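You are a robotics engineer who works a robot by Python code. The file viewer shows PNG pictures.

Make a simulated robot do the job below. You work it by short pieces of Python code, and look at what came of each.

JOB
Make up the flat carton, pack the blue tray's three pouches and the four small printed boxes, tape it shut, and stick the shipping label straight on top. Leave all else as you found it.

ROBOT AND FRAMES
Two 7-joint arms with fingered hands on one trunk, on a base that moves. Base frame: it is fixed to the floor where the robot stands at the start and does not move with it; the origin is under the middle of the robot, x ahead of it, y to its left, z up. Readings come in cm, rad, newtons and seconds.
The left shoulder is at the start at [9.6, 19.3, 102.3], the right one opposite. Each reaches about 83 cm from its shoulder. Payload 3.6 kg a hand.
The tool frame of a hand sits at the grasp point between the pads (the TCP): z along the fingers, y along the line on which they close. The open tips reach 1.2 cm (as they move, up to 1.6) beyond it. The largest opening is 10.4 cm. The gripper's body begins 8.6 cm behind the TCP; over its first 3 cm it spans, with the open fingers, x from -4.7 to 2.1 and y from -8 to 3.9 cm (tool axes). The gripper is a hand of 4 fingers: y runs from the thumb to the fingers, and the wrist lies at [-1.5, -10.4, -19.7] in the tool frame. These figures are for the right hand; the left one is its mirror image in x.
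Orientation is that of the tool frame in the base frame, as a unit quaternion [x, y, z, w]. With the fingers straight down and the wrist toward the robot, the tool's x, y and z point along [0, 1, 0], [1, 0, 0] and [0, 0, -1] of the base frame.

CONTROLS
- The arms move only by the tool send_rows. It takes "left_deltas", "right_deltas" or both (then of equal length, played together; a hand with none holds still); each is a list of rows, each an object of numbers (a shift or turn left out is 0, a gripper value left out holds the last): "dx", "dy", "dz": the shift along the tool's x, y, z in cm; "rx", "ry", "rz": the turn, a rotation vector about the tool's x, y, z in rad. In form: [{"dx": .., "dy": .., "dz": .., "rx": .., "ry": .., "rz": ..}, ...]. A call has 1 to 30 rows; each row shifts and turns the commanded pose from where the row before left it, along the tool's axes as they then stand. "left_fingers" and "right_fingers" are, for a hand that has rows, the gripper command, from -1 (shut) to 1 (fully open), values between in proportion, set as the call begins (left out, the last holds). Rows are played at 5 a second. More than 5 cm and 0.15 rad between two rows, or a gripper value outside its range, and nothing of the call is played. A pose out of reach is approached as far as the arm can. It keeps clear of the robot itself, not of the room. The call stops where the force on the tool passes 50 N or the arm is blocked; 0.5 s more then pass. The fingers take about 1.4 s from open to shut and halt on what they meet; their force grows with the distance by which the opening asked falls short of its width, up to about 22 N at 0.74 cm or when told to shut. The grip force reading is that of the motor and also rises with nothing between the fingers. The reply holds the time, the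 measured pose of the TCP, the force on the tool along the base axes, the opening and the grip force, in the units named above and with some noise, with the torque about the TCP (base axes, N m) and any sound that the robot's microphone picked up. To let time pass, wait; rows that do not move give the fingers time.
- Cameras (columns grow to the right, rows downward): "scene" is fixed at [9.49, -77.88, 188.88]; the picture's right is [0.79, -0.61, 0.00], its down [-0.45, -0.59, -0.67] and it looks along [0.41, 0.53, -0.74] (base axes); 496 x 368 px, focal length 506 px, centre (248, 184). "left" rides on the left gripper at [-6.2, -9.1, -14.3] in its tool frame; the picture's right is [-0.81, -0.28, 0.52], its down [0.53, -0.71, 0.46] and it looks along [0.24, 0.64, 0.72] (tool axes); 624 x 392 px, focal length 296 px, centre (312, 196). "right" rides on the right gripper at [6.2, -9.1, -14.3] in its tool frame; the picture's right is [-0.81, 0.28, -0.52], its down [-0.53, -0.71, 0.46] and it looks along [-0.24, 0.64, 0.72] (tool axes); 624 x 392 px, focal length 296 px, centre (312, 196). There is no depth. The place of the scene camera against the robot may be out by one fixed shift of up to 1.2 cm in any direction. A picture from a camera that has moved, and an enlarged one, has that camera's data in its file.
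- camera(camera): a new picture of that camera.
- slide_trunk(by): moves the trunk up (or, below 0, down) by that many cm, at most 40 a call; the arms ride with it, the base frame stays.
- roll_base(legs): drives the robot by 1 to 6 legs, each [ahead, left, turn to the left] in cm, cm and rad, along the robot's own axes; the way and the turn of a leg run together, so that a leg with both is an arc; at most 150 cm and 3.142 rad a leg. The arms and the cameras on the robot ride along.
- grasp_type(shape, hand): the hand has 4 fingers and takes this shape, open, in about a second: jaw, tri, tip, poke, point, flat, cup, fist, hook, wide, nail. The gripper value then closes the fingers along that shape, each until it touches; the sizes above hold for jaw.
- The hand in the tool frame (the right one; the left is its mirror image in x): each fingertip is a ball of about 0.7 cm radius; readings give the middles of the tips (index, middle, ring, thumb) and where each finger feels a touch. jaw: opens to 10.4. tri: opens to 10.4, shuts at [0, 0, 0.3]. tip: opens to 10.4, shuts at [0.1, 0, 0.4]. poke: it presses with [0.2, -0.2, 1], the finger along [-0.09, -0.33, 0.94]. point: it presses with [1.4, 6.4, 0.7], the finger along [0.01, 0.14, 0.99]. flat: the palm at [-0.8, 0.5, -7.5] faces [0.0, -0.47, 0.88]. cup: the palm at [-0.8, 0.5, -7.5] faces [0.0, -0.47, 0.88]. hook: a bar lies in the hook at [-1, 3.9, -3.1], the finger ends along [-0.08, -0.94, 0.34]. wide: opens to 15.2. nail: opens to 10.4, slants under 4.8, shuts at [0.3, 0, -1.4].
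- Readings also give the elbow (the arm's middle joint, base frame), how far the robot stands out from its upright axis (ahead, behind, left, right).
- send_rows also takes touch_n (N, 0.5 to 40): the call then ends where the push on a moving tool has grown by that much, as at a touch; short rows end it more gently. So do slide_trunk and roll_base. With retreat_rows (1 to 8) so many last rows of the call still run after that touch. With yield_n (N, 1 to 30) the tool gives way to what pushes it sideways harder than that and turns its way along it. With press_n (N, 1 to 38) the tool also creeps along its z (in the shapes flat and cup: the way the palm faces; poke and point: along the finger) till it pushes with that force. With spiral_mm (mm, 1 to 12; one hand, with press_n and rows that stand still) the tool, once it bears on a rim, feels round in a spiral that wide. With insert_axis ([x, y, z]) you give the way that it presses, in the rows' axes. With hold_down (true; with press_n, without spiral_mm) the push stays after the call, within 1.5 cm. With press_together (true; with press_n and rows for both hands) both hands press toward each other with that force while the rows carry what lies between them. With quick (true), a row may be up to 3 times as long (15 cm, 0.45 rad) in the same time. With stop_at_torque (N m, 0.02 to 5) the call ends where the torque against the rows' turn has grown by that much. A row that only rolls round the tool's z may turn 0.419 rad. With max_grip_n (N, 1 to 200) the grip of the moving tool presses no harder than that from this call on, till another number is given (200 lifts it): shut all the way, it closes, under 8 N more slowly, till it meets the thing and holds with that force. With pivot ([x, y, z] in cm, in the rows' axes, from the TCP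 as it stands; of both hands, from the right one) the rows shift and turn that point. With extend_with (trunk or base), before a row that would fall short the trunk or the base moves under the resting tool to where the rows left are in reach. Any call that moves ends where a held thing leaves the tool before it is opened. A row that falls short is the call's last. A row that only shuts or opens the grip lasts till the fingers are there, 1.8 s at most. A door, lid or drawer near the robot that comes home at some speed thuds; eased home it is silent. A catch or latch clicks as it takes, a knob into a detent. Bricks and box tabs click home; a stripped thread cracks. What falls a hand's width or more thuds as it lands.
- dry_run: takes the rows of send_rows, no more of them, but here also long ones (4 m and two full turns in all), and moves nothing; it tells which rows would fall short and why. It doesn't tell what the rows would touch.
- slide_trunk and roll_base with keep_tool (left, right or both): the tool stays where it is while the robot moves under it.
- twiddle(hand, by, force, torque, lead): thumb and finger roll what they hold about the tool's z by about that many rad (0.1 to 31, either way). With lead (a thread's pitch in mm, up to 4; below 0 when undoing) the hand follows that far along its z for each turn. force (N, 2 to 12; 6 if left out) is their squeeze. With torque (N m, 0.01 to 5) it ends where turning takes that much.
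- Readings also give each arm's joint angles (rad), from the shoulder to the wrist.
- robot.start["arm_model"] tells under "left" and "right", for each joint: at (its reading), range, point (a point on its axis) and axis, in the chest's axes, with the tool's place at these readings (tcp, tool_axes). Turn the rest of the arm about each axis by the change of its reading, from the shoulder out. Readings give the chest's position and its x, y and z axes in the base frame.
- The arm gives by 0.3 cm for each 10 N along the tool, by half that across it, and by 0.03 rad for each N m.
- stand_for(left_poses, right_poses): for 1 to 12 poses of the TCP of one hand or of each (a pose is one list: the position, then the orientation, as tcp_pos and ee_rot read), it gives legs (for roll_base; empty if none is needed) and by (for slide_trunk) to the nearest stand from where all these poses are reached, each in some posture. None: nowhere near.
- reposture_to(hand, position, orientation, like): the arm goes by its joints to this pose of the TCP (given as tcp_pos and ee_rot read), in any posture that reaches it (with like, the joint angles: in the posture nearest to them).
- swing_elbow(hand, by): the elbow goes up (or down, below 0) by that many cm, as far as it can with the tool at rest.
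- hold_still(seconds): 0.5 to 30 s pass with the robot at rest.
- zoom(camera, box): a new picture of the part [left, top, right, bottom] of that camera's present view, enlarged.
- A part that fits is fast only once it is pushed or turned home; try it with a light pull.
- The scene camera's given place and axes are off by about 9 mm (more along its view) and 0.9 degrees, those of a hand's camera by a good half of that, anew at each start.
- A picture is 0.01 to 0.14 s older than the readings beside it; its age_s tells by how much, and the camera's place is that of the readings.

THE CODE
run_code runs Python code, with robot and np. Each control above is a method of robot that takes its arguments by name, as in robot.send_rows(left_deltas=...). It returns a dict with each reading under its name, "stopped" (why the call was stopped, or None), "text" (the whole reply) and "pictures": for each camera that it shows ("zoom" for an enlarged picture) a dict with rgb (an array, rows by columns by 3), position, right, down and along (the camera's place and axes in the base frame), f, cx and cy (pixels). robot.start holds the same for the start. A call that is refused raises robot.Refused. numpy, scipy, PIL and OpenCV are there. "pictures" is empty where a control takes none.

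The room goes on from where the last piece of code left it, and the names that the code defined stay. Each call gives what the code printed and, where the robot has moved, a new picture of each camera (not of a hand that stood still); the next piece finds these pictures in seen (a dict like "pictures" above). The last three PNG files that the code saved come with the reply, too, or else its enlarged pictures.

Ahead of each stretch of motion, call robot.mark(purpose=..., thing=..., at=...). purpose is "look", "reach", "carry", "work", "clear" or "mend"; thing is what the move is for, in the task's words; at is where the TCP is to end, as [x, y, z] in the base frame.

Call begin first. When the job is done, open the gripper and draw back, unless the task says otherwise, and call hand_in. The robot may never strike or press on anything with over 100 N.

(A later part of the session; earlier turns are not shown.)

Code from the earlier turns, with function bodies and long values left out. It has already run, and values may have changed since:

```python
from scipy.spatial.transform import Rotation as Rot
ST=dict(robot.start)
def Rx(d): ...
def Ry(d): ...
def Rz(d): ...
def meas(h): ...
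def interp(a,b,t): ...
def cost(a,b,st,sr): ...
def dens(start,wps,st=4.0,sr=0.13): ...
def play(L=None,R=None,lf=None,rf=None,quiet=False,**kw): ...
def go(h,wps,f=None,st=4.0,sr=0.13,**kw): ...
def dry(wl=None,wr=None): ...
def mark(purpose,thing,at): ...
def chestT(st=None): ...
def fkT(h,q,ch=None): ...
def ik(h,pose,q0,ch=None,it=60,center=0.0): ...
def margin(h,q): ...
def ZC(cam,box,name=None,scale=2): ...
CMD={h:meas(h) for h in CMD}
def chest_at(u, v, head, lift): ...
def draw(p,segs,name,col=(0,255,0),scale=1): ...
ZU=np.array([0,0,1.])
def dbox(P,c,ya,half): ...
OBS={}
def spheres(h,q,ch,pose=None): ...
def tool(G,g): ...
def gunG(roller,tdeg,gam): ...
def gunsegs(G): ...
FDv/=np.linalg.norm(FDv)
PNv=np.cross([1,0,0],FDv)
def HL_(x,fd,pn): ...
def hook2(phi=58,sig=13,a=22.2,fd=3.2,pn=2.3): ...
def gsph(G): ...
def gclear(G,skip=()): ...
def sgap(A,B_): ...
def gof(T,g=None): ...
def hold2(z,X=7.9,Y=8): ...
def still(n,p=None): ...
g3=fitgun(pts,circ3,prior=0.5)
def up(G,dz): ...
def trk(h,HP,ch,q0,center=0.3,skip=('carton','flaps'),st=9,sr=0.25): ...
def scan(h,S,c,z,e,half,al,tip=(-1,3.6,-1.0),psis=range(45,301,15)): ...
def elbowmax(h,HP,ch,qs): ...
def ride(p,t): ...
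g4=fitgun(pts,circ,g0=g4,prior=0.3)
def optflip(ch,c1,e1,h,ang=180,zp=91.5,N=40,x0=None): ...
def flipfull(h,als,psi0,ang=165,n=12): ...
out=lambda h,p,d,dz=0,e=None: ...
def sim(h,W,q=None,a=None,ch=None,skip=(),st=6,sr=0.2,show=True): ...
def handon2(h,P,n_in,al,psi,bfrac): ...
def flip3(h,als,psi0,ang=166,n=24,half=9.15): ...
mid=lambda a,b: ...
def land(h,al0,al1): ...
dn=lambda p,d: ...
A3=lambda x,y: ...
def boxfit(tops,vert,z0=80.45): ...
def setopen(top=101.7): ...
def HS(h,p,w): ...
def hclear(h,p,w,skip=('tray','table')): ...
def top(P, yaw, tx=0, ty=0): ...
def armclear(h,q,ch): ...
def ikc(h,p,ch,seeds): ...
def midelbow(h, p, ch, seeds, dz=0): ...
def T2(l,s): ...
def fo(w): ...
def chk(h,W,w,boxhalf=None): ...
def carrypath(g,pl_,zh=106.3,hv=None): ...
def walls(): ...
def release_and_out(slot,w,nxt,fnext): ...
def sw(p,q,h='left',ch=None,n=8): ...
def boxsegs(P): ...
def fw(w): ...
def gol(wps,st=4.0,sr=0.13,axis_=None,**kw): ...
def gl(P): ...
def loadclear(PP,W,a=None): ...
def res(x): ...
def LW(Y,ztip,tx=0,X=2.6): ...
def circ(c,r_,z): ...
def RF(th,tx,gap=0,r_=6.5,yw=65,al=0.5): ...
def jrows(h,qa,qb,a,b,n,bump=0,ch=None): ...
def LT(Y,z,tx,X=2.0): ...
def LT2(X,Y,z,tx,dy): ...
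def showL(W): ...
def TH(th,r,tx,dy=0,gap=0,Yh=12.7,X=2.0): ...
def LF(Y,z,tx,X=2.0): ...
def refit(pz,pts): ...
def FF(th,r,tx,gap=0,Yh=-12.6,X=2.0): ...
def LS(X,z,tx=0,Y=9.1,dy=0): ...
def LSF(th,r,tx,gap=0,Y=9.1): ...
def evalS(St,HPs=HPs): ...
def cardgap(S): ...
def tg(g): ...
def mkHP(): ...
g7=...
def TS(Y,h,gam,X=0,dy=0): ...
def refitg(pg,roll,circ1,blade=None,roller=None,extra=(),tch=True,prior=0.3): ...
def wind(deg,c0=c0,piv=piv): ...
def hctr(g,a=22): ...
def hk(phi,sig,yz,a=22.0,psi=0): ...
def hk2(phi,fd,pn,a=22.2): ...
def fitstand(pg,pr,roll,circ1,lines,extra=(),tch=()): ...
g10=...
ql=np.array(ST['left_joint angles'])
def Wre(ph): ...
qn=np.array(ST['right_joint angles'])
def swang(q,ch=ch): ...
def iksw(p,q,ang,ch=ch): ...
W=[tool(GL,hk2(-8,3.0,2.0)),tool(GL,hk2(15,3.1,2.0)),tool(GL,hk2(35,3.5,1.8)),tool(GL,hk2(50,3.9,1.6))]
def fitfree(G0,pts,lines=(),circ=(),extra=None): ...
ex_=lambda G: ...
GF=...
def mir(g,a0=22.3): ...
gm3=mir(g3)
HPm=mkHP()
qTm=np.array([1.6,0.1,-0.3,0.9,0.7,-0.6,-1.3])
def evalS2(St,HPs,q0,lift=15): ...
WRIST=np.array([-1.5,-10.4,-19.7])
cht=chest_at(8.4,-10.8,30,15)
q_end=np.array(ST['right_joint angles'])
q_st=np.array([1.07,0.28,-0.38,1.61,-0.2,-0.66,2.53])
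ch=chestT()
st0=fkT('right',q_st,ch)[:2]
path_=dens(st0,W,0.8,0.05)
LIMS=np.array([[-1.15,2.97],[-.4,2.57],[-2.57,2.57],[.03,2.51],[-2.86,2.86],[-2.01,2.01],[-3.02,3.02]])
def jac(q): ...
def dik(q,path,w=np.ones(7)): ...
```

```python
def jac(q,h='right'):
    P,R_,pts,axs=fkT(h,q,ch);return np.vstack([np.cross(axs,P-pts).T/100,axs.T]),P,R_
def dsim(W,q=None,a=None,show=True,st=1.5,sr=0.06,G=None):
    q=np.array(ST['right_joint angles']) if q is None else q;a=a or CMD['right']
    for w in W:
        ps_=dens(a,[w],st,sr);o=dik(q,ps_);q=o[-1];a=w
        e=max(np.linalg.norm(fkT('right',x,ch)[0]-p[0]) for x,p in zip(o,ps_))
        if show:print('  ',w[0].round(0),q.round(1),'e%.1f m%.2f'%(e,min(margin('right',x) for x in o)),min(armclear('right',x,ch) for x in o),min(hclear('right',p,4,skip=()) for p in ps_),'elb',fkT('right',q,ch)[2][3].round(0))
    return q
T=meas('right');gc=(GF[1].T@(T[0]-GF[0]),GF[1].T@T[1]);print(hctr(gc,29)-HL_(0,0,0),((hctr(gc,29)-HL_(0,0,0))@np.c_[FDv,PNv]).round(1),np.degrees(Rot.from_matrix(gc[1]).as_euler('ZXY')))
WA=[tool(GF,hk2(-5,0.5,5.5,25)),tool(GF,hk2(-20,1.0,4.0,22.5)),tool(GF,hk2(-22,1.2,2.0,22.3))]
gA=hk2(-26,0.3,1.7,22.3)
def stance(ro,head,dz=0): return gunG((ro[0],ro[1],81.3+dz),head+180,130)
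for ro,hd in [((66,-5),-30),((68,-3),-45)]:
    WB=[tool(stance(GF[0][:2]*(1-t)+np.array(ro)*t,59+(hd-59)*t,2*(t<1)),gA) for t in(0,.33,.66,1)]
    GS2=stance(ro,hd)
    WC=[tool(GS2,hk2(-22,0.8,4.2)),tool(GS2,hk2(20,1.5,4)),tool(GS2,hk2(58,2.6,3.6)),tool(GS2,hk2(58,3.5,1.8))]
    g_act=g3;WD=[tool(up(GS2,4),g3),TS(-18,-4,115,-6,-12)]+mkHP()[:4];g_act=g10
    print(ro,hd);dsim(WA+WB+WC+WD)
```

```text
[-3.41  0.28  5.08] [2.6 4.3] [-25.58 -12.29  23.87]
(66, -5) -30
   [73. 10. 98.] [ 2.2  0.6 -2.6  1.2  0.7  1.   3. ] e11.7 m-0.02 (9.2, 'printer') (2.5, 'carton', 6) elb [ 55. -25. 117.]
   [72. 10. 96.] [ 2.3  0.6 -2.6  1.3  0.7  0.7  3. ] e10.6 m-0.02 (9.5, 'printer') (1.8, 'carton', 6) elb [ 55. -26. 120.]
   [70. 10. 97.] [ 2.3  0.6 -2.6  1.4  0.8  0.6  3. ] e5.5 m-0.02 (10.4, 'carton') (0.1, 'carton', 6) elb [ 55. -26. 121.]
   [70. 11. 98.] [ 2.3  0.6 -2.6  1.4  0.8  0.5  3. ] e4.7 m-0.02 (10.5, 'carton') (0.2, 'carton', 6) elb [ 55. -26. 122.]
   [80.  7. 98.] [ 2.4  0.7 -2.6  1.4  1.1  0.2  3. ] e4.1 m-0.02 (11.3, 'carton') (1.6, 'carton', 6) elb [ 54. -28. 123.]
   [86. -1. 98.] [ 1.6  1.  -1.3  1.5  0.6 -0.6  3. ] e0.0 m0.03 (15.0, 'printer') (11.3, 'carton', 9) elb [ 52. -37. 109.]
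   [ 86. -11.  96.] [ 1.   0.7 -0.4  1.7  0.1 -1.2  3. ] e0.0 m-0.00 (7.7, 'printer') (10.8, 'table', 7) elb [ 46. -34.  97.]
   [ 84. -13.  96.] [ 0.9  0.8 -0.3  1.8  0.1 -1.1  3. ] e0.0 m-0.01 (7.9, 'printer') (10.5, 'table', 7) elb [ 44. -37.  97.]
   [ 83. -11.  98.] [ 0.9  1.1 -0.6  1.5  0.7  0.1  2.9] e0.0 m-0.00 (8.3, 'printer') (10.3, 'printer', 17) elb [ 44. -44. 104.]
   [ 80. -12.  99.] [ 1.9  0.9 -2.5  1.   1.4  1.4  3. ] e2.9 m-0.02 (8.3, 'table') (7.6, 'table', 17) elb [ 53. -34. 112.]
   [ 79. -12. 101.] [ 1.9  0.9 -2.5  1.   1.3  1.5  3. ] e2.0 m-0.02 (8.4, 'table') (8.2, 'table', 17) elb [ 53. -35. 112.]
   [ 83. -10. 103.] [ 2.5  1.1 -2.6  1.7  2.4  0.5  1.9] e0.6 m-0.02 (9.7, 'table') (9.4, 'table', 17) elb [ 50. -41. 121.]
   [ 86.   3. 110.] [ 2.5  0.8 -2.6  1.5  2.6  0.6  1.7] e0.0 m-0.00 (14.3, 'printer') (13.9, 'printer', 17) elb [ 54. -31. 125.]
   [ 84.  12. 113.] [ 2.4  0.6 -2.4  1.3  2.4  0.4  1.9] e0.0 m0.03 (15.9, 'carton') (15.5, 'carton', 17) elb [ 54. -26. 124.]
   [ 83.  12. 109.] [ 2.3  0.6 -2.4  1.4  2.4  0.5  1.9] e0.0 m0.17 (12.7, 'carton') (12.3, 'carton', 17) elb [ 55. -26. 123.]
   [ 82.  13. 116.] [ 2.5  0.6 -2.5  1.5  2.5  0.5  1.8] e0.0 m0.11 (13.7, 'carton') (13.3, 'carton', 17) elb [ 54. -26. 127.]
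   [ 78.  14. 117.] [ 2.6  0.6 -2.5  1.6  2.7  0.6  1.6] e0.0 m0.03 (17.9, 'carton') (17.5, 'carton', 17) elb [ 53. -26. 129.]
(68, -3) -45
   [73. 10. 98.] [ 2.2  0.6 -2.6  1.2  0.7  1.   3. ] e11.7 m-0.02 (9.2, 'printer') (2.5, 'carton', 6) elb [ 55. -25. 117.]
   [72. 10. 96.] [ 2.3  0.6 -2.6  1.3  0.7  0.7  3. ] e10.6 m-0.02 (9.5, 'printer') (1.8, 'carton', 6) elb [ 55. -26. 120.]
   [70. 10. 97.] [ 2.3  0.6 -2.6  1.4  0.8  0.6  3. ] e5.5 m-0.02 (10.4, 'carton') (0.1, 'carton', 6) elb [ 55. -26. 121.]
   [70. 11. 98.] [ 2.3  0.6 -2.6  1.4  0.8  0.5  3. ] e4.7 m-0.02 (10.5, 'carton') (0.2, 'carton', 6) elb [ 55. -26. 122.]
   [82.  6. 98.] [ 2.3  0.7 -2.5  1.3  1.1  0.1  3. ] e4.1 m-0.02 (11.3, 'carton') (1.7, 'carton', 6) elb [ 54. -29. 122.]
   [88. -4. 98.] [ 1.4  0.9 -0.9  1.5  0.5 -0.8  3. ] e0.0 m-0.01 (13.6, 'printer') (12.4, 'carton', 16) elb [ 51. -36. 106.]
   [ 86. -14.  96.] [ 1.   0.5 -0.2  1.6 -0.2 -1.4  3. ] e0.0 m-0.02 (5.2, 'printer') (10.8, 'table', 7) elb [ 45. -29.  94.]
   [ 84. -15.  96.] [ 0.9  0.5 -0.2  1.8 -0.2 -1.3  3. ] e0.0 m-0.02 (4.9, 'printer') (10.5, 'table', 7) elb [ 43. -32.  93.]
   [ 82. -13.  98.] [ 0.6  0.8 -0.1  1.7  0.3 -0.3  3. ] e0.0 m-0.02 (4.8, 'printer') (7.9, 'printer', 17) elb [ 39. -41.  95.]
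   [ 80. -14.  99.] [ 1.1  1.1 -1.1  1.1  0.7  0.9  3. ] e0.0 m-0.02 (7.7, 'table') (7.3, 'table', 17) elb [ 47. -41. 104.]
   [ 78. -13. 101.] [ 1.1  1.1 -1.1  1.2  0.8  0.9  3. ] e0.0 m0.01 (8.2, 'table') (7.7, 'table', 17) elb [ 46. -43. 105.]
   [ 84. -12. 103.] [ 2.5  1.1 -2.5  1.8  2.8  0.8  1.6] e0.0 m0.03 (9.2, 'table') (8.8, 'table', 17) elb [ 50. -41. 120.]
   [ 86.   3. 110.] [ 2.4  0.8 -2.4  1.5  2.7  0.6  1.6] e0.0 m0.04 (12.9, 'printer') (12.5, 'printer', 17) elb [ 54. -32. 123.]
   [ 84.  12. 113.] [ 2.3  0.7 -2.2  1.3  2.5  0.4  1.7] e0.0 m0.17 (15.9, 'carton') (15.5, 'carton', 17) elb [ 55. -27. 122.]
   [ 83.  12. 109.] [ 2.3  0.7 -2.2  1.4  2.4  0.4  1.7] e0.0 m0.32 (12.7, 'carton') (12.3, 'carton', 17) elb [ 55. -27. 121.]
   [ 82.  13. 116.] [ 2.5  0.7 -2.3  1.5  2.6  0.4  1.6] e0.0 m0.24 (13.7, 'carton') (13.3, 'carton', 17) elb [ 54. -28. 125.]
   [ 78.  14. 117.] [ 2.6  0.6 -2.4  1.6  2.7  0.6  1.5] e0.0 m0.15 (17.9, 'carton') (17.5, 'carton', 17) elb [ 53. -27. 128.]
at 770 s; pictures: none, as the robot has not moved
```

```python
def HKS(p,closed=False):
    S=[]
    for x in(0.7,-1.05,-2.75):
        S+=[(x,3.56,-6.9,1.05),(x,5.1,-5.4,0.95),(x,6.5,-3.9,0.95),(x,5.6,-1.8,0.85),(x,3.5,-1.4,0.78)] if not closed else [(x,3.56,-6.9,1.05),(x,3.4,-4.5,0.95),(x,3.0,-2.6,0.95),(x,0.8,-2.2,0.85),(x,-0.8,-3.5,0.78)]
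    S+=[(1.5,-2.5,-9,1.9),(3,0,-7.8,1.3),(4.2,2.6,-5.9,1.0),(5,4.8,-4.2,0.8)]
    for x in(0.8,-1.1,-3):
        for fd in(1.5,-1,-3.5,-6): S.append((*(HL_(x,fd,-1.6)),1.6))
    S+=[(-1.5,-6,-14,3.9),(-1.5,-10.4,-19.7,5.2),(6.2,-9.1,-14.3,2.3),(3.5,-7.8,-14.3,1.2)]
    S=np.array(S);return np.c_[S[:,:3]@p[1].T+p[0],S[:,3]]
def gungap(S,G):
    P=(S[:,:3]-G[0])@G[1];o=[]
    box=lambda c,h:np.linalg.norm(np.maximum(np.abs(P-c)-h,0),axis=1)
    o.append(box(np.array([22.8,3.6,0]),np.array([6.2,0.8,1.3]))-0.25)
    o.append(box(np.array([17.5,4.6,2.4]),np.array([1.5,3.0,0.6])))
    o.append(np.hypot(np.maximum(np.hypot(P[:,0]-10.5,P[:,1]-5.95)-5.4,0),np.maximum(np.abs(P[:,2])-2.9,0)))
    o.append(box(np.array([4,2,0]),np.array([5,3,2.9])))
    D=np.array(o)-S[:,3];i=np.unravel_index(D.argmin(),D.shape);return round(float(D.min()),1),int(i[0]),int(i[1])
def obsgap(S): return min((round(float((dbox(S[:,:3],*o)-S[:,3]).min()),1),k) for k,o in OBS.items())
def listq(p,seeds=None):
    out=[]
    for ang in(-10,-25,-40,-55,-70,-90):
        for s in [(0,-0.8,2.5),(2,-0.8,0.5),(-1,-0.8,2.8)]:
            q,c_=iksw(p,np.array([1.2,0.3,-0.4,1.3,*s]),ang)
            if c_<1e-3:
                if q[5]>0:q[4:]+=[np.pi,-2*q[5],np.pi]
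                q[[4,6]]=(q[[4,6]]+np.pi)%(2*np.pi)-np.pi
                print('    ',ang,q.round(2),'m%.2f'%margin('right',q),armclear('right',q,ch));out.append(q);break
    return out
for ph in(-22,8):
    pA=tool(GF,hk2(ph,1.2,2.1,22.3));print('A',ph,gungap(HKS(pA),GF),obsgap(HKS(pA)));listq(pA)
    for ro,hd in [((66,-5),-30),((68,-3),-45)]:
        print(' B',hd);listq(tool(stance(ro,hd),hk2(ph,0.6,1.8,22.3)))
for ro,hd in [((66,-5),-30),((68,-3),-45)]:
    p=tool(stance(ro,hd),hk2(58,3.5,1.8));print(' C',hd,gungap(HKS(p),stance(ro,hd)));listq(p)
```

```text
A -22 (-0.0, 0, 27) (1.7, 'carton')
     -10 [ 1.23  0.26  0.03  1.21  1.16 -1.5   1.08] m0.50 (3.9, 'label')
     -25 [ 1.24  0.4  -0.19  1.21  1.36 -1.36  1.13] m0.65 (5.7, 'label')
     -40 [ 1.29  0.54 -0.43  1.21  1.57 -1.2   1.15] m0.80 (8.6, 'printer')
     -55 [ 1.39  0.66 -0.71  1.21  1.79 -1.05  1.13] m0.96 (10.7, 'printer')
     -70 [ 1.53  0.75 -1.02  1.21  2.04 -0.91  1.07] m0.83 (12.5, 'printer')
     -90 [ 1.78  0.81 -1.49  1.21  2.44 -0.75  0.9 ] m0.43 (13.9, 'carton')
 B -30
     -10 [ 0.92  0.26  0.15  1.7  -0.08 -1.14  2.43] m0.57 (1.9, 'label')
     -25 [ 0.91  0.45 -0.03  1.7  -0.01 -1.14  2.66] m0.34 (4.7, 'printer')
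     -40 [ 0.94  0.63 -0.23  1.7   0.06 -1.14  2.88] m0.12 (6.9, 'printer')
     -55 [ 1.03  0.81 -0.47  1.7   0.13 -1.12  3.1 ] m-0.10 (9.4, 'printer')
     -70 [ 1.2   0.96 -0.78  1.7   0.2  -1.08 -2.95] m0.05 (11.7, 'printer')
     -90 [ 1.63  1.08 -1.4   1.7   0.27 -1.02 -2.65] m0.35 (12.7, 'printer')
 B -45
     -10 [ 0.94  0.23  0.09  1.69 -0.36 -1.24  2.7 ] m0.30 (1.6, 'label')
     -25 [ 0.94  0.42 -0.09  1.69 -0.25 -1.3   2.9 ] m0.10 (3.9, 'label')
     -40 [ 0.98  0.6  -0.3   1.69 -0.14 -1.34  3.11] m-0.10 (6.5, 'printer')
     -55 [ 1.08  0.78 -0.54  1.69 -0.01 -1.36 -2.97] m0.03 (8.8, 'printer')
     -70 [ 1.27  0.92 -0.86  1.69  0.11 -1.35 -2.76] m0.24 (11.2, 'printer')
     -90 [ 1.68  1.02 -1.45  1.69  0.26 -1.3  -2.49] m0.51 (12.8, 'printer')
A 8 (-0.2, 0, 27) (0.1, 'carton')
 B -30
     -10 [ 0.82  0.3   0.34  1.63  0.73 -0.82  1.9 ] m0.71 (2.7, 'printer')
     -25 [ 0.77  0.48  0.17  1.63  0.75 -0.69  2.11] m0.88 (4.7, 'printer')
     -40 [ 0.75  0.66 -0.01  1.63  0.72 -0.56  2.36] m0.64 (7.1, 'printer')
     -55 [ 0.78  0.85 -0.22  1.63  0.6  -0.44  2.68] m0.32 (9.6, 'printer')
     -70 [ 0.89  1.02 -0.49  1.63  0.35 -0.34 -3.13] m-0.13 (11.0, 'printer')
     -90 [ 1.28  1.19 -1.09  1.63 -0.2  -0.32 -2.31] m0.69 (11.0, 'printer')
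 B -45
     -10 [ 0.77  0.26  0.29  1.74  0.28 -0.76  2.31] m0.66 (1.6, 'printer')
     -25 [ 0.73  0.45  0.12  1.74  0.22 -0.71  2.61] m0.39 (3.4, 'printer')
     -40 [ 0.72  0.64 -0.05  1.74  0.14 -0.68  2.93] m0.07 (5.8, 'printer')
     -55 [ 0.76  0.83 -0.25  1.74  0.03 -0.66 -3.02] m-0.02 (8.0, 'printer')
     -70 [ 0.88  1.01 -0.53  1.74 -0.07 -0.66 -2.68] m0.32 (9.3, 'printer')
     -90 [ 1.3   1.19 -1.14  1.74 -0.2  -0.7  -2.25] m0.76 (9.3, 'printer')
 C -30 (-0.2, 0, 11)
     -10 [ 1.01  0.46  0.41  0.88  2.03 -1.37  0.81] m0.64 (6.4, 'printer')
     -25 [ 0.97  0.56  0.19  0.88  2.28 -1.27  0.74] m0.58 (8.0, 'printer')
     -40 [ 0.96  0.67 -0.04  0.88  2.54 -1.19  0.65] m0.32 (9.5, 'table')
     -55 [ 0.99  0.78 -0.3   0.88  2.82 -1.14  0.54] m0.04 (9.5, 'table')
     -70 [ 1.05  0.87 -0.58  0.88  3.11 -1.12  0.41] m-0.25 (9.5, 'table')
     -90 [ 1.23  0.97 -1.04  0.88 -2.79 -1.15  0.24] m0.08 (9.5, 'table')
 C -45 (-0.2, 0, 11)
     -10 [ 0.8   0.36  0.49  1.25  1.99 -1.05  0.86] m0.76 (4.1, 'printer')
     -25 [ 0.74  0.49  0.3   1.25  2.25 -0.91  0.76] m0.61 (6.0, 'printer')
     -40 [ 0.7   0.64  0.1   1.25  2.56 -0.8   0.61] m0.30 (8.0, 'printer')
     -55 [ 0.7   0.78 -0.11  1.25  2.92 -0.74  0.4 ] m-0.06 (9.0, 'table')
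     -70 [ 0.75  0.93 -0.37  1.25 -2.98 -0.74  0.16] m-0.12 (9.0, 'table')
     -90 [ 0.96  1.09 -0.84  1.25 -2.5  -0.82 -0.11] m0.36 (9.0, 'table')
at 770 s; pictures: none, as the robot has not moved
```

```python
qn=np.array(ST['right_joint angles']);ql=np.array(ST['left_joint angles']);lx=np.r_[spheres('left',ql,ch),HS('left',meas('left'),6)]
preA=tool(GF,hk2(-18,1.0,6.5,23.5));qA,_=iksw(preA,np.array([1.29,.54,-.43,1.21,1.57,-1.2,1.15]),-32);print(qA.round(2))
def qpath(qa,qb,bump,n): return [qa+(qb-qa)*t+np.array(bump)*np.sin(np.pi*t) for t in np.arange(1,n+1)/n]
def qscore(qs,G):
    o=[]
    for q in qs:
        p=fkT('right',q,ch)[:2];S=np.r_[HKS(p),spheres('right',q,ch)[:11]];o.append((gungap(S,G)[0],cardgap(S),obsgap(S)[0],sgap(S,lx),10*margin('right',q)+3))
    return np.array(o).min(0)
def plen(qs): P=np.array([fkT('right',q,ch)[0] for q in qs]);return np.linalg.norm(np.diff(P,axis=0),axis=1).sum()
res_=[]
for b1 in(0,0.15,0.3):
  for b2 in(0,0.15,0.3,0.45):
    for b4 in(0,0.3,0.6):
      for b3 in(0,0.3):
        qs=qpath(qn,qA,[b1,b2,b3,b4,0,0,0],16);s=qscore(qs,GF);res_.append((round(min(s.min(),3.0),1),-round(plen([qn]+qs)),(b1,b2,b3,b4),s.round(1).tolist()))
for x in sorted(res_,reverse=True)[:8]:print(x)
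print(gungap(HKS(meas('right')),GF),gungap(HKS(preA),GF))
```

```text
[ 1.45  0.45 -0.35  0.81  1.58 -1.37  0.9 ]
(np.float64(2.7), -26, (0, 0.3, 0, 0.6), [2.7, 10.2, 5.6, 22.2, 4.1])
(np.float64(2.7), -33, (0, 0.15, 0, 0.3), [2.7, 5.6, 5.6, 22.2, 4.1])
(np.float64(2.7), -43, (0.15, 0.3, 0, 0.6), [2.7, 11.5, 5.6, 22.2, 4.1])
(np.float64(2.7), -45, (0.15, 0.15, 0, 0.3), [2.7, 8.5, 5.6, 22.2, 4.1])
(np.float64(2.7), -48, (0.15, 0.45, 0, 0.6), [2.7, 10.0, 5.6, 22.2, 4.1])
(np.float64(2.7), -51, (0.15, 0, 0, 0), [2.7, 3.6, 5.6, 22.2, 4.1])
(np.float64(2.7), -52, (0, 0.15, 0.3, 0.3), [2.7, 6.9, 5.6, 22.2, 4.1])
(np.float64(2.7), -53, (0.15, 0.3, 0, 0.3), [2.7, 5.7, 5.6, 22.2, 4.1])
(1.5, 0, 14) (3.0, 0, 14)
at 770 s; pictures: none, as the robot has not moved
```

```python
qs=qpath(qn,qA,[0.03,0.3,0,0.6,0,0,0],24)
def rows_from_q(qs,qa,a,b):
    A=fkT('right',qa,ch);B_=fkT('right',qs[-1],ch);da=Rot.from_matrix(a[1]@A[1].T).as_rotvec();db=Rot.from_matrix(b[1]@B_[1].T).as_rotvec();o=[];n=len(qs)
    for i,q in enumerate(qs):
        t=(i+1)/n;P=fkT('right',q,ch);o.append((P[0]+(a[0]-A[0])*(1-t)+(b[0]-B_[0])*t,Rot.from_rotvec(da*(1-t)+db*t).as_matrix()@P[1]))
    return o
WA0=rows_from_q(qs,qn,CMD['right'],preA);print(max(cost(a,b,5,0.15) for a,b in zip([CMD['right']]+WA0[:-1],WA0)))
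o=dik(qn,dens(CMD['right'],WA0,0.7,0.03));print([x.round(1).tolist() for x in o[::8]],o[-1].round(2));print(qscore(o[1::2],GF))
```

```text
0.8622838638362859
[[1.9, 0.5, -2.1, 0.6, 0.8, 1.2, 3.0], [1.9, 0.6, -2.0, 0.8, 0.9, 1.0, 2.8], [1.9, 0.7, -1.8, 1.0, 1.0, 0.7, 2.5], [1.9, 0.8, -1.7, 1.2, 1.2, 0.4, 2.2], [1.8, 0.8, -1.4, 1.3, 1.4, 0.1, 1.8], [1.7, 0.8, -1.2, 1.3, 1.2, -0.2, 1.8], [1.8, 0.8, -1.2, 1.2, 1.5, -0.4, 1.6], [1.8, 0.8, -1.2, 1.1, 1.7, -0.6, 1.3], [1.7, 0.7, -1.1, 1.0, 1.9, -0.8, 1.1], [1.6, 0.7, -1.0, 0.9, 2.1, -1.0, 0.9]] [ 1.61  0.61 -1.    0.79  2.16 -1.14  0.81]
[ 2.   10.3   5.7  22.3   3.25]
at 770 s; pictures: none, as the robot has not moved
```

```python
d=dry(None,WA0)
if 'every row' in d['text']:
    mark('mend','tape gun, slipped from the open hand',tool(GF,hk2(-22,1.2,2.1,22.3))[0])
    r=play(R=WA0)
pg=ZC('scene',[230,110,330,230],'g0.png');draw(pg,gunsegs(GF),'g.png')
pr=ZC('right',[150,60,560,392]);draw(pr,gunsegs(GF),'r.png')
```

```text
every row is in reach
right fingertips at the last pose, as now bent (base frame): [[77.6, -3.8, 95.0], [76.5, -3.8, 93.4], [75.3, -5.2, 92.6], [82.3, -4.2, 97.1]]
t 775.4 stopped: None
  right p [74.13  8.48 96.57] err [ 0.31 -0.3   0.04] 0.4deg F [1.   0.07 1.3 ] M [-0.01 -0.01  0.05] gap 3.99 grip 0.0 
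      q [ 1.72  0.65 -1.3   0.77  2.44 -1.08  0.73] elbow [ 54.13 -25.94 109.08]
  > left_still pressing with: 16
  > left_touch: [[-0.95, 3.94, 1.16], [0.62, 3.69, 1.2], -, [-0.47, -4.35, 1.25]]
  > right joints allow a turn about the tool's z of: [0.349, -1.047]
  > stops so far: 1
at 775 s; pictures: scene, right, g0.png, g.png, r.png
```

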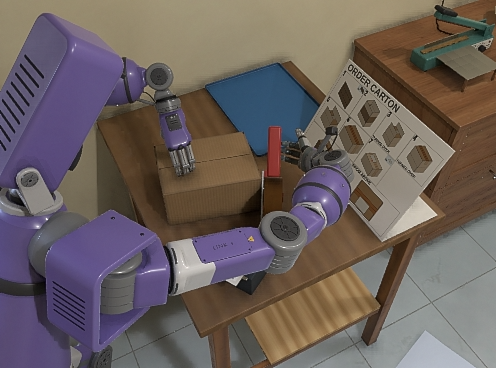

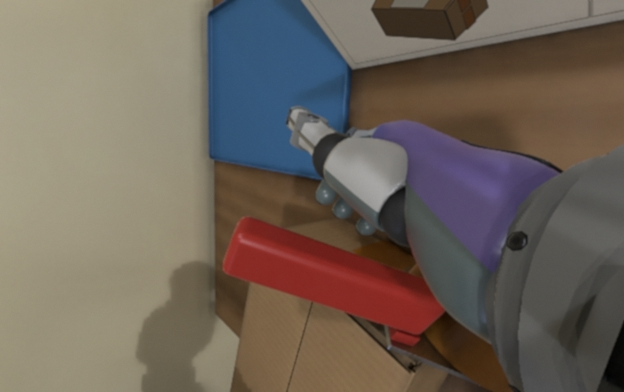

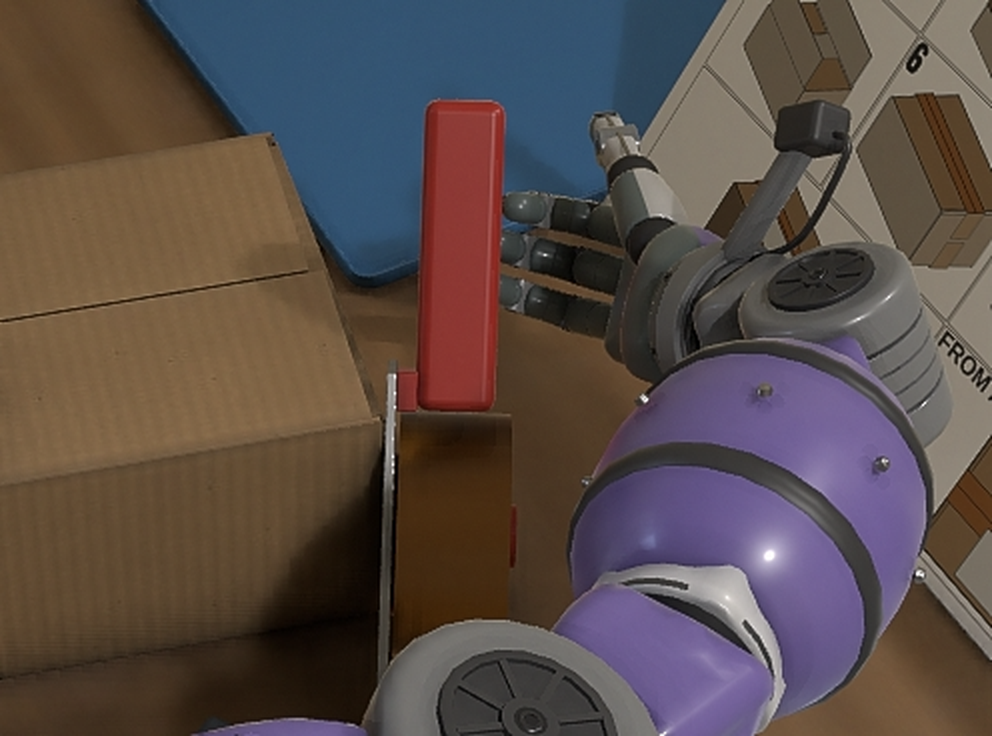

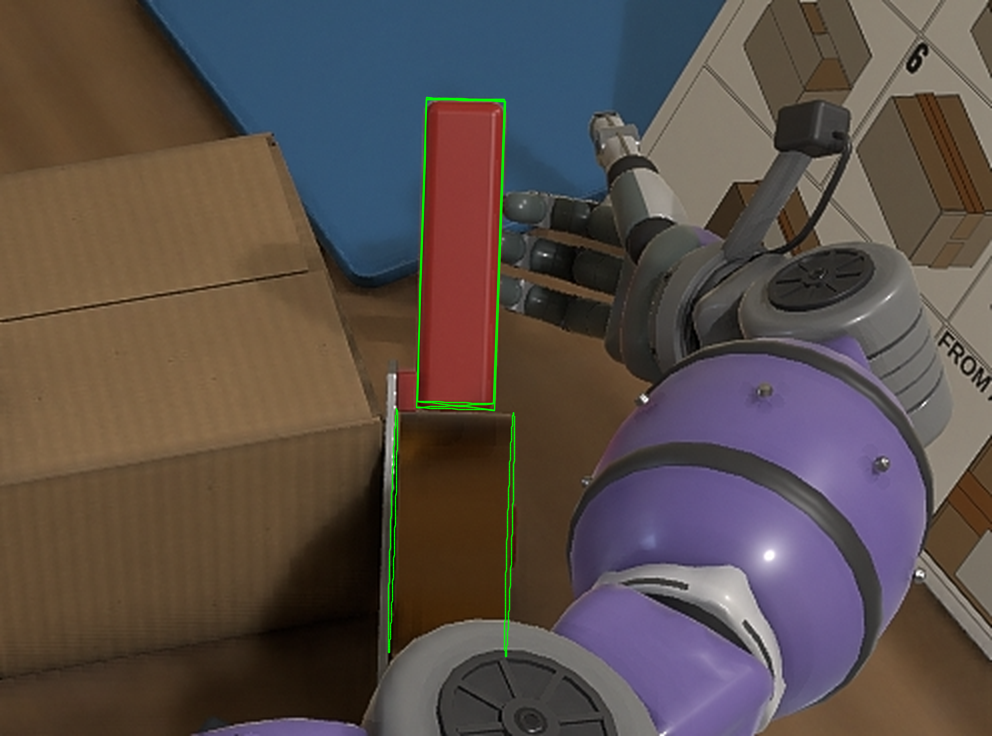

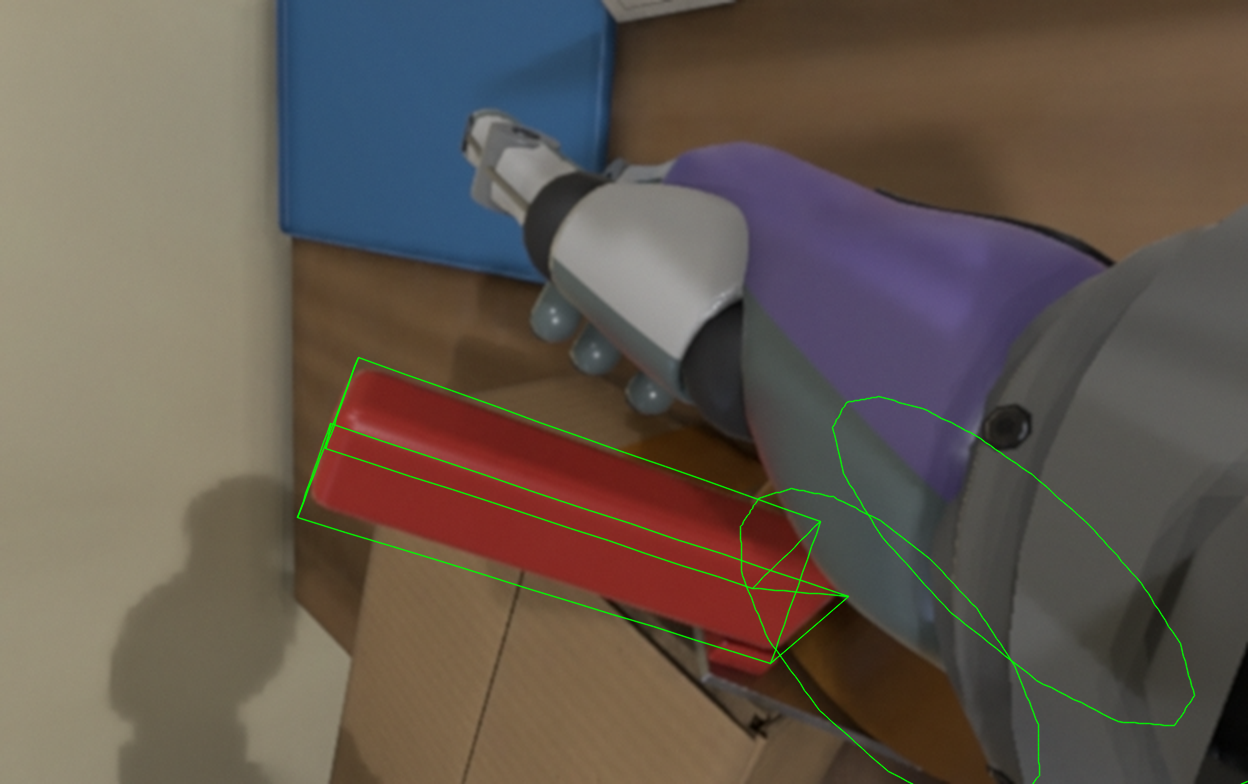

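```python
WA1=[tool(GF,hk2(-20,1.2,3.6,22.8)),tool(GF,hk2(-22,1.3,2.25,22.6))]
for w in WA1:print(gungap(HKS(w),GF),obsgap(HKS(w)))
gA=hk2(-24,0.8,1.8,22.6);GS2=stance((66.5,-5.5),-33)
def turnpath(G0,G1,g,n=4):
    o=[]
    for t in np.arange(1,n+1)/n:
        G=interp(G0,G1,t);o.append(tool((G[0]+2*ZU+np.array([1.5,0,0])*np.sin(np.pi*t),G[1]),g))
    return o
WB=[tool((GF[0]+1.8*ZU-0.8*GF[1][:,2],GF[1]),gA)]+turnpath(GF,GS2,gA)
dsim(WA1+WB)
r=go('right',WA1,st=1.0,sr=0.05)
r=play(R=still(7),rf=-1);print(ST['right_fingertips'])
pg=ZC('scene',[230,110,330,230],'g0.png');draw(pg,gunsegs(GF),'g.png')
pr=ZC('right',[150,60,560,392]);draw(pr,gunsegs(GF),'r.png')
```

```text
(1.4, 1, 14) (3.0, 'carton')
(0.1, 0, 27) (1.9, 'carton')
   [71. 10. 97.] [ 1.7  0.8 -1.3  1.1  2.4 -0.9  0.9] e0.0 m0.45 (13.8, 'printer') (1.5, 'carton', 6) elb [ 54. -29. 109.]
   [70. 10. 97.] [ 1.7  0.8 -1.4  1.2  2.3 -0.8  0.9] e0.0 m0.52 (13.8, 'carton') (0.3, 'carton', 6) elb [ 54. -31. 110.]
   [71. 11. 98.] [ 1.8  0.8 -1.4  1.2  2.3 -0.8  1. ] e0.0 m0.54 (14.3, 'carton') (0.8, 'carton', 6) elb [ 54. -31. 111.]
   [79.  8. 99.] [ 1.9  0.9 -1.6  1.3  2.1 -0.4  1.4] e0.0 m0.57 (15.2, 'carton') (2.5, 'carton', 6) elb [ 54. -33. 113.]
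   [85.  2. 99.] [ 2.3  0.8 -2.3  1.3  1.7 -0.   2.4] e1.4 m0.24 (16.6, 'printer') (10.7, 'carton', 6) elb [ 54. -31. 120.]
   [88. -5. 99.] [ 2.2  0.7 -2.4  0.8  2.  -0.1  2.4] e10.3 m0.18 (18.7, 'printer') (13.4, 'table', 7) elb [ 55. -28. 118.]
   [ 86. -12.  99.] [ 2.1  0.7 -2.5  0.5  2.1 -0.2  2.5] e18.7 m0.04 (20.4, 'printer') (13.3, 'table', 7) elb [ 55. -27. 116.]
t 776.7 stopped: None
  right p [70.23 10.26 97.17] err [ 0.04 -0.16  0.18] 0.4deg F [-0.44 -0.38 -0.5 ] M [0.   0.   0.03] gap 3.99 grip 0.1 
      q [ 1.72  0.8  -1.36  1.18  2.33 -0.8   0.94] elbow [ 53.77 -30.8  109.32]
  > left_still pressing with: 16
  > left_touch: [[-0.93, 4.02, 1.17], [0.61, 3.7, 1.19], -, [-0.32, -4.29, 1.05]]
  > right joints allow a turn about the tool's z of: [0.873, -1.396]
  > stops so far: 1
t 778.7 stopped: stopped in row 6 (right hand): the held thing left the tool; the commanded pose is now the measured one
  right p [70.23 10.25 97.15] err [ 0.04 -0.17  0.16] 0.4deg F [ 0.77  0.23 -0.1 ] M [0.03 0.01 0.  ] gap 1.18 grip 22.0 
      q [ 1.72  0.8  -1.36  1.18  2.34 -0.81  0.94] elbow [ 53.65 -30.88 109.4 ]
  > left_mean force: [0.62, 0.05, 16.83]
  > left_still pressing with: 16
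  > left_touch: [[-1.03, 4.04, 1.19], [0.64, 3.63, 1.1], -, [-0.43, -4.34, 1.18]]
  > right_mean force: [0.13, 0.38, -0.01]
  > right_touch: [-, [-0.64, -0.33, -5.01], -, -]
  > right joints allow a turn about the tool's z of: [0.873, -1.396]
  > stops so far: 1
  > stopped in row 6 (right hand): the held thing left the tool; the commanded pose is now the measured one
[[0.78, 0.6, -4.05], [-0.98, 0.38, -4.73], [-2.7, 0.73, -3.35], [4.05, 5.28, -4.32]]
at 779 s; pictures: scene, right, g0.png, g.png, r.png
```

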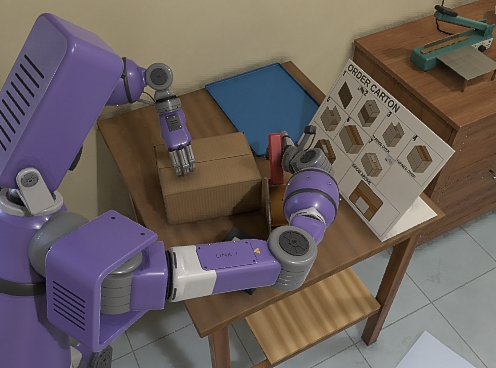

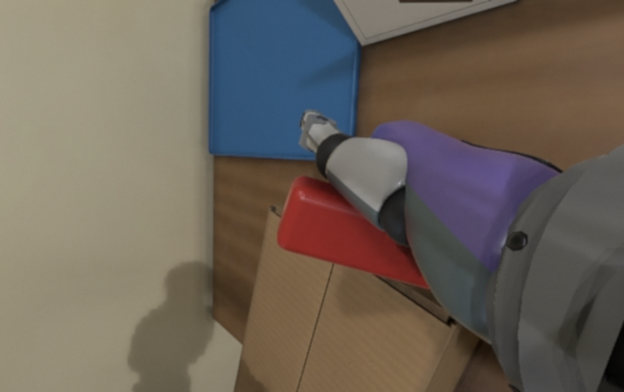

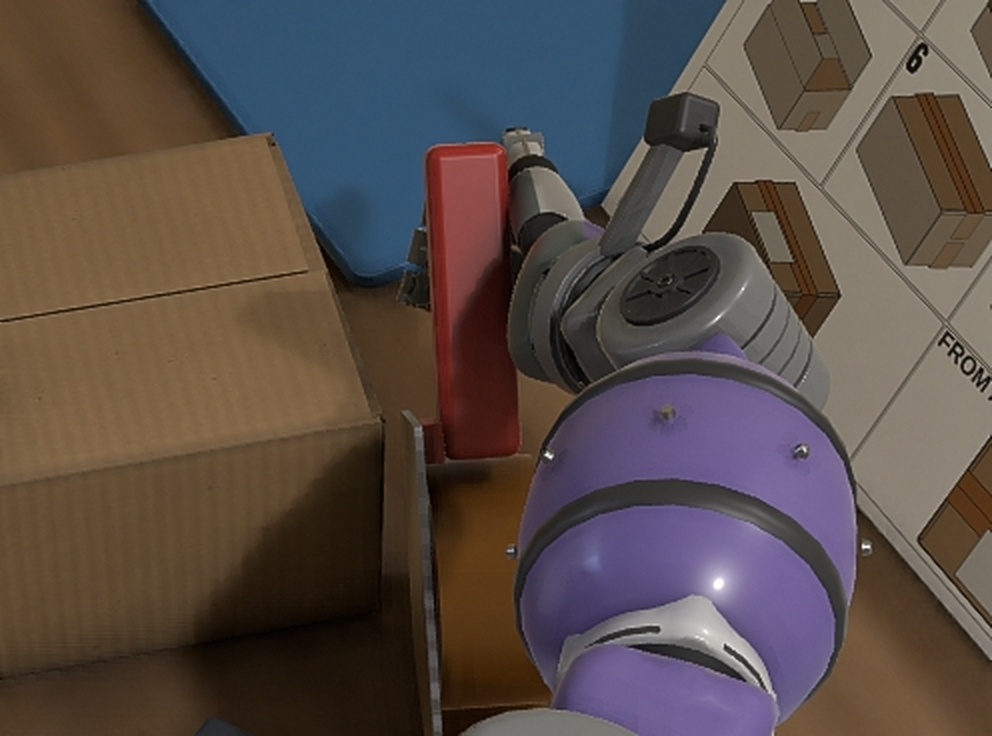

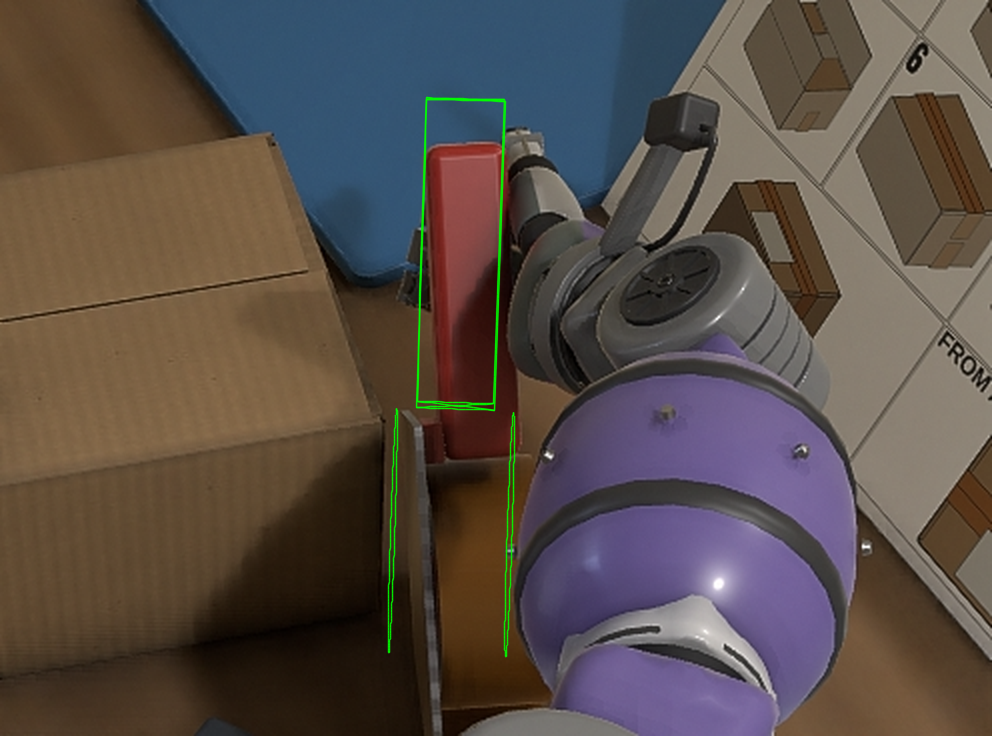

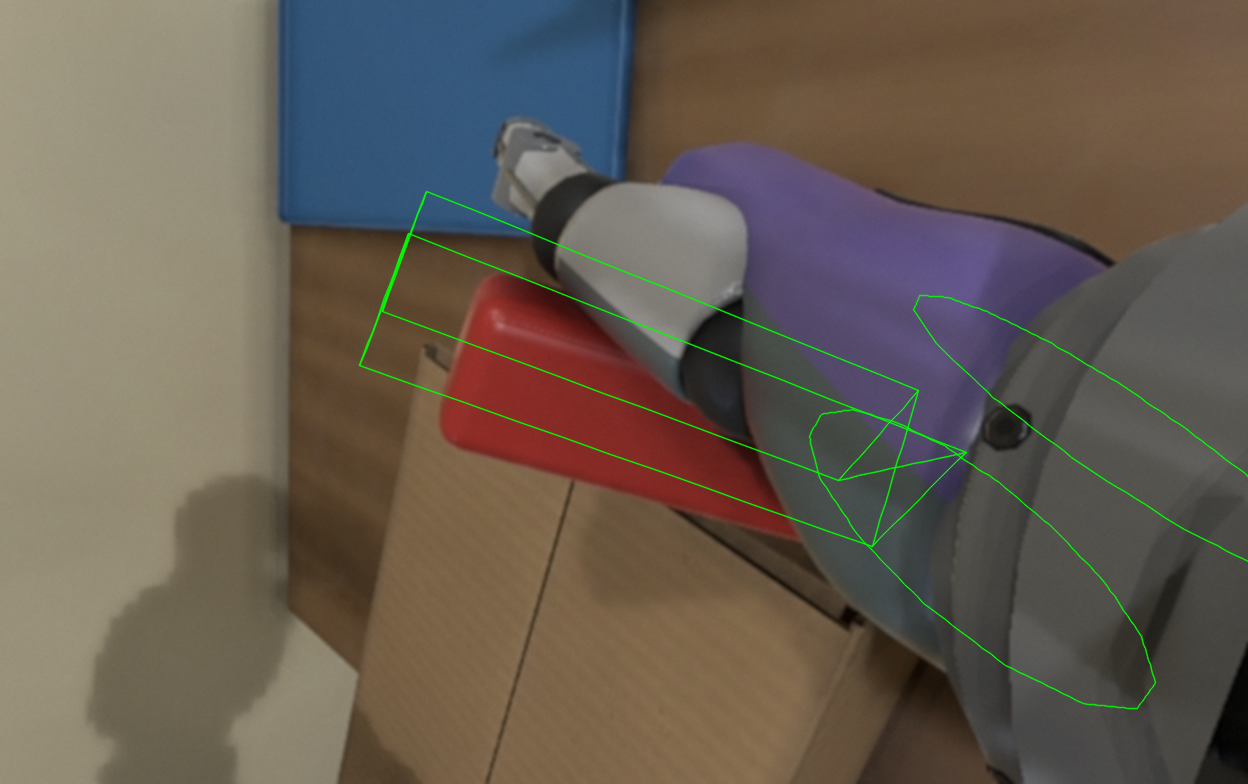

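```python
ex_=lambda G:[0.3*(G[0][2]-81.3),0.3*((G[0]+G[1]@np.array([10.5,5.95,0]))[2]-85.5),5*G[1][2,2]]
GF=fitfree(GF,[(pg,(466,146),(29.2,2.9,0)),(pg,(482,458),(16.5,2.7,0)),(pr,(441,432),(29.2,2.65,1.45)),(pr,(478,290),(29.25,3.2,-1.5))],
   lines=[(pg,[(425,160),(441,440)],((16.4,4.3,1.55),(29.4,4.3,1.55))),(pg,[(508,160),(521,440)],((16.4,2.8,-1.55),(29.4,2.8,-1.55))),(pr,[(460,446),(800,542)],((16.4,2.62,1.42),(29.4,2.62,1.42))),(pr,[(497,318),(600,345)],((16.4,2.7,-1.4),(29.4,2.7,-1.4)))],extra=ex_)
hdF=np.degrees(np.arctan2(GF[1][1,0],GF[1][0,0]));print(GF[0],'head',hdF,gclear(GF))
draw(pg,gunsegs(GF),'g.png');draw(pr,gunsegs(GF),'r.png')
def jw(phi=-90,a=21.2,back=0,tilt=0):
    R_=Rx(phi)@Ry(tilt);return (np.array([a,3.6,0])-R_@np.array([0,0,0.2+back]),R_)
print(jw()[1].round(1))
print('start');listq(tool(GF,jw()))
for ro,hd in [((66,-5),-30),((66,-3),-40),((64,-4),-25)]:
    print(ro,hd,gclear(stance(ro,hd),skip=('table',)));listq(tool(stance(ro,hd),jw()))
```

```text
res [ 0.04  0.03  0.03 -0.28  0.05  0.17  0.18  0.07  0.08  0.02 -0.12 -0.09  0.02  0.06  0.09  0.01  0.09  0.05 -0.01]
[ 64.97 -12.45  81.6 ] head 66.52741694964406 (-0.1, 'table')
[[ 1.  0.  0.]
 [ 0.  0.  1.]
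 [ 0. -1.  0.]]
start
     -10 [ 0.84  0.16 -0.07  2.02 -0.04 -1.36  1.32] m0.49 (2.4, 'label')
     -25 [ 0.87  0.37 -0.22  2.02  0.04 -1.36  1.56] m0.49 (3.4, 'label')
     -40 [ 0.95  0.57 -0.41  2.02  0.11 -1.35  1.79] m0.49 (6.3, 'label')
     -55 [ 1.09  0.76 -0.65  2.02  0.19 -1.31  2.02] m0.49 (9.3, 'label')
     -70 [ 1.31  0.9  -0.97  2.02  0.25 -1.26  2.26] m0.49 (12.0, 'printer')
     -90 [ 1.78  0.99 -1.55  2.02  0.31 -1.18  2.57] m0.43 (14.7, 'carton')
(66, -5) -30 (4.8, 'carton')
     -10 [ 1.43  0.06 -0.17  0.96 -0.93 -2.03  2.57] m-0.02 (7.1, 'carton')
     -25 [ 1.46  0.17 -0.41  0.96 -0.65 -2.12  2.67] m-0.11 (7.7, 'carton')
     -40 [ 1.52  0.27 -0.65  0.96 -0.35 -2.18  2.8 ] m-0.17 (8.4, 'carton')
     -55 [ 1.61  0.36 -0.92  0.96 -0.03 -2.2   2.95] m-0.19 (9.2, 'carton')
     -70 [ 1.72  0.41 -1.19  0.96  0.28 -2.19  3.1 ] m-0.18 (10.0, 'carton')
     -90 [ 1.88  0.44 -1.57  0.96  0.69 -2.11 -3.01] m-0.10 (10.0, 'carton')
(66, -3) -40 (3.0, 'carton')
     -10 [ 1.52  0.05 -0.17  0.79 -0.9  -2.13  2.73] m-0.12 (7.5, 'carton')
     -25 [ 1.55  0.14 -0.42  0.79 -0.61 -2.2   2.82] m-0.19 (7.9, 'carton')
     -40 [ 1.6   0.22 -0.67  0.79 -0.3  -2.24  2.94] m-0.24 (8.4, 'carton')
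     -55 [ 1.67  0.29 -0.93  0.79  0.03 -2.26  3.07] m-0.25 (9.1, 'carton')
     -70 [ 1.76  0.34 -1.2   0.79  0.35 -2.24 -3.08] m-0.23 (9.8, 'carton')
     -90 [ 1.89  0.36 -1.57  0.79  0.76 -2.16 -2.93] m-0.16 (10.3, 'carton')
(64, -4) -25 (4.3, 'carton')
     -10 [ 1.37  0.03 -0.2   1.09 -0.95 -2.03  2.5 ] m-0.03 (6.3, 'label')
     -25 [ 1.41  0.16 -0.43  1.09 -0.68 -2.14  2.61] m-0.13 (7.0, 'carton')
     -40 [ 1.48  0.27 -0.67  1.09 -0.37 -2.21  2.75] m-0.20 (7.8, 'carton')
     -55 [ 1.57  0.36 -0.93  1.09 -0.05 -2.24  2.93] m-0.23 (8.8, 'carton')
     -70 [ 1.7   0.42 -1.2   1.09  0.28 -2.22  3.1 ] m-0.21 (9.5, 'carton')
     -90 [ 1.88  0.45 -1.58  1.09  0.69 -2.13 -2.98] m-0.12 (9.5, 'carton')
at 779 s; pictures: g.png, r.png
```

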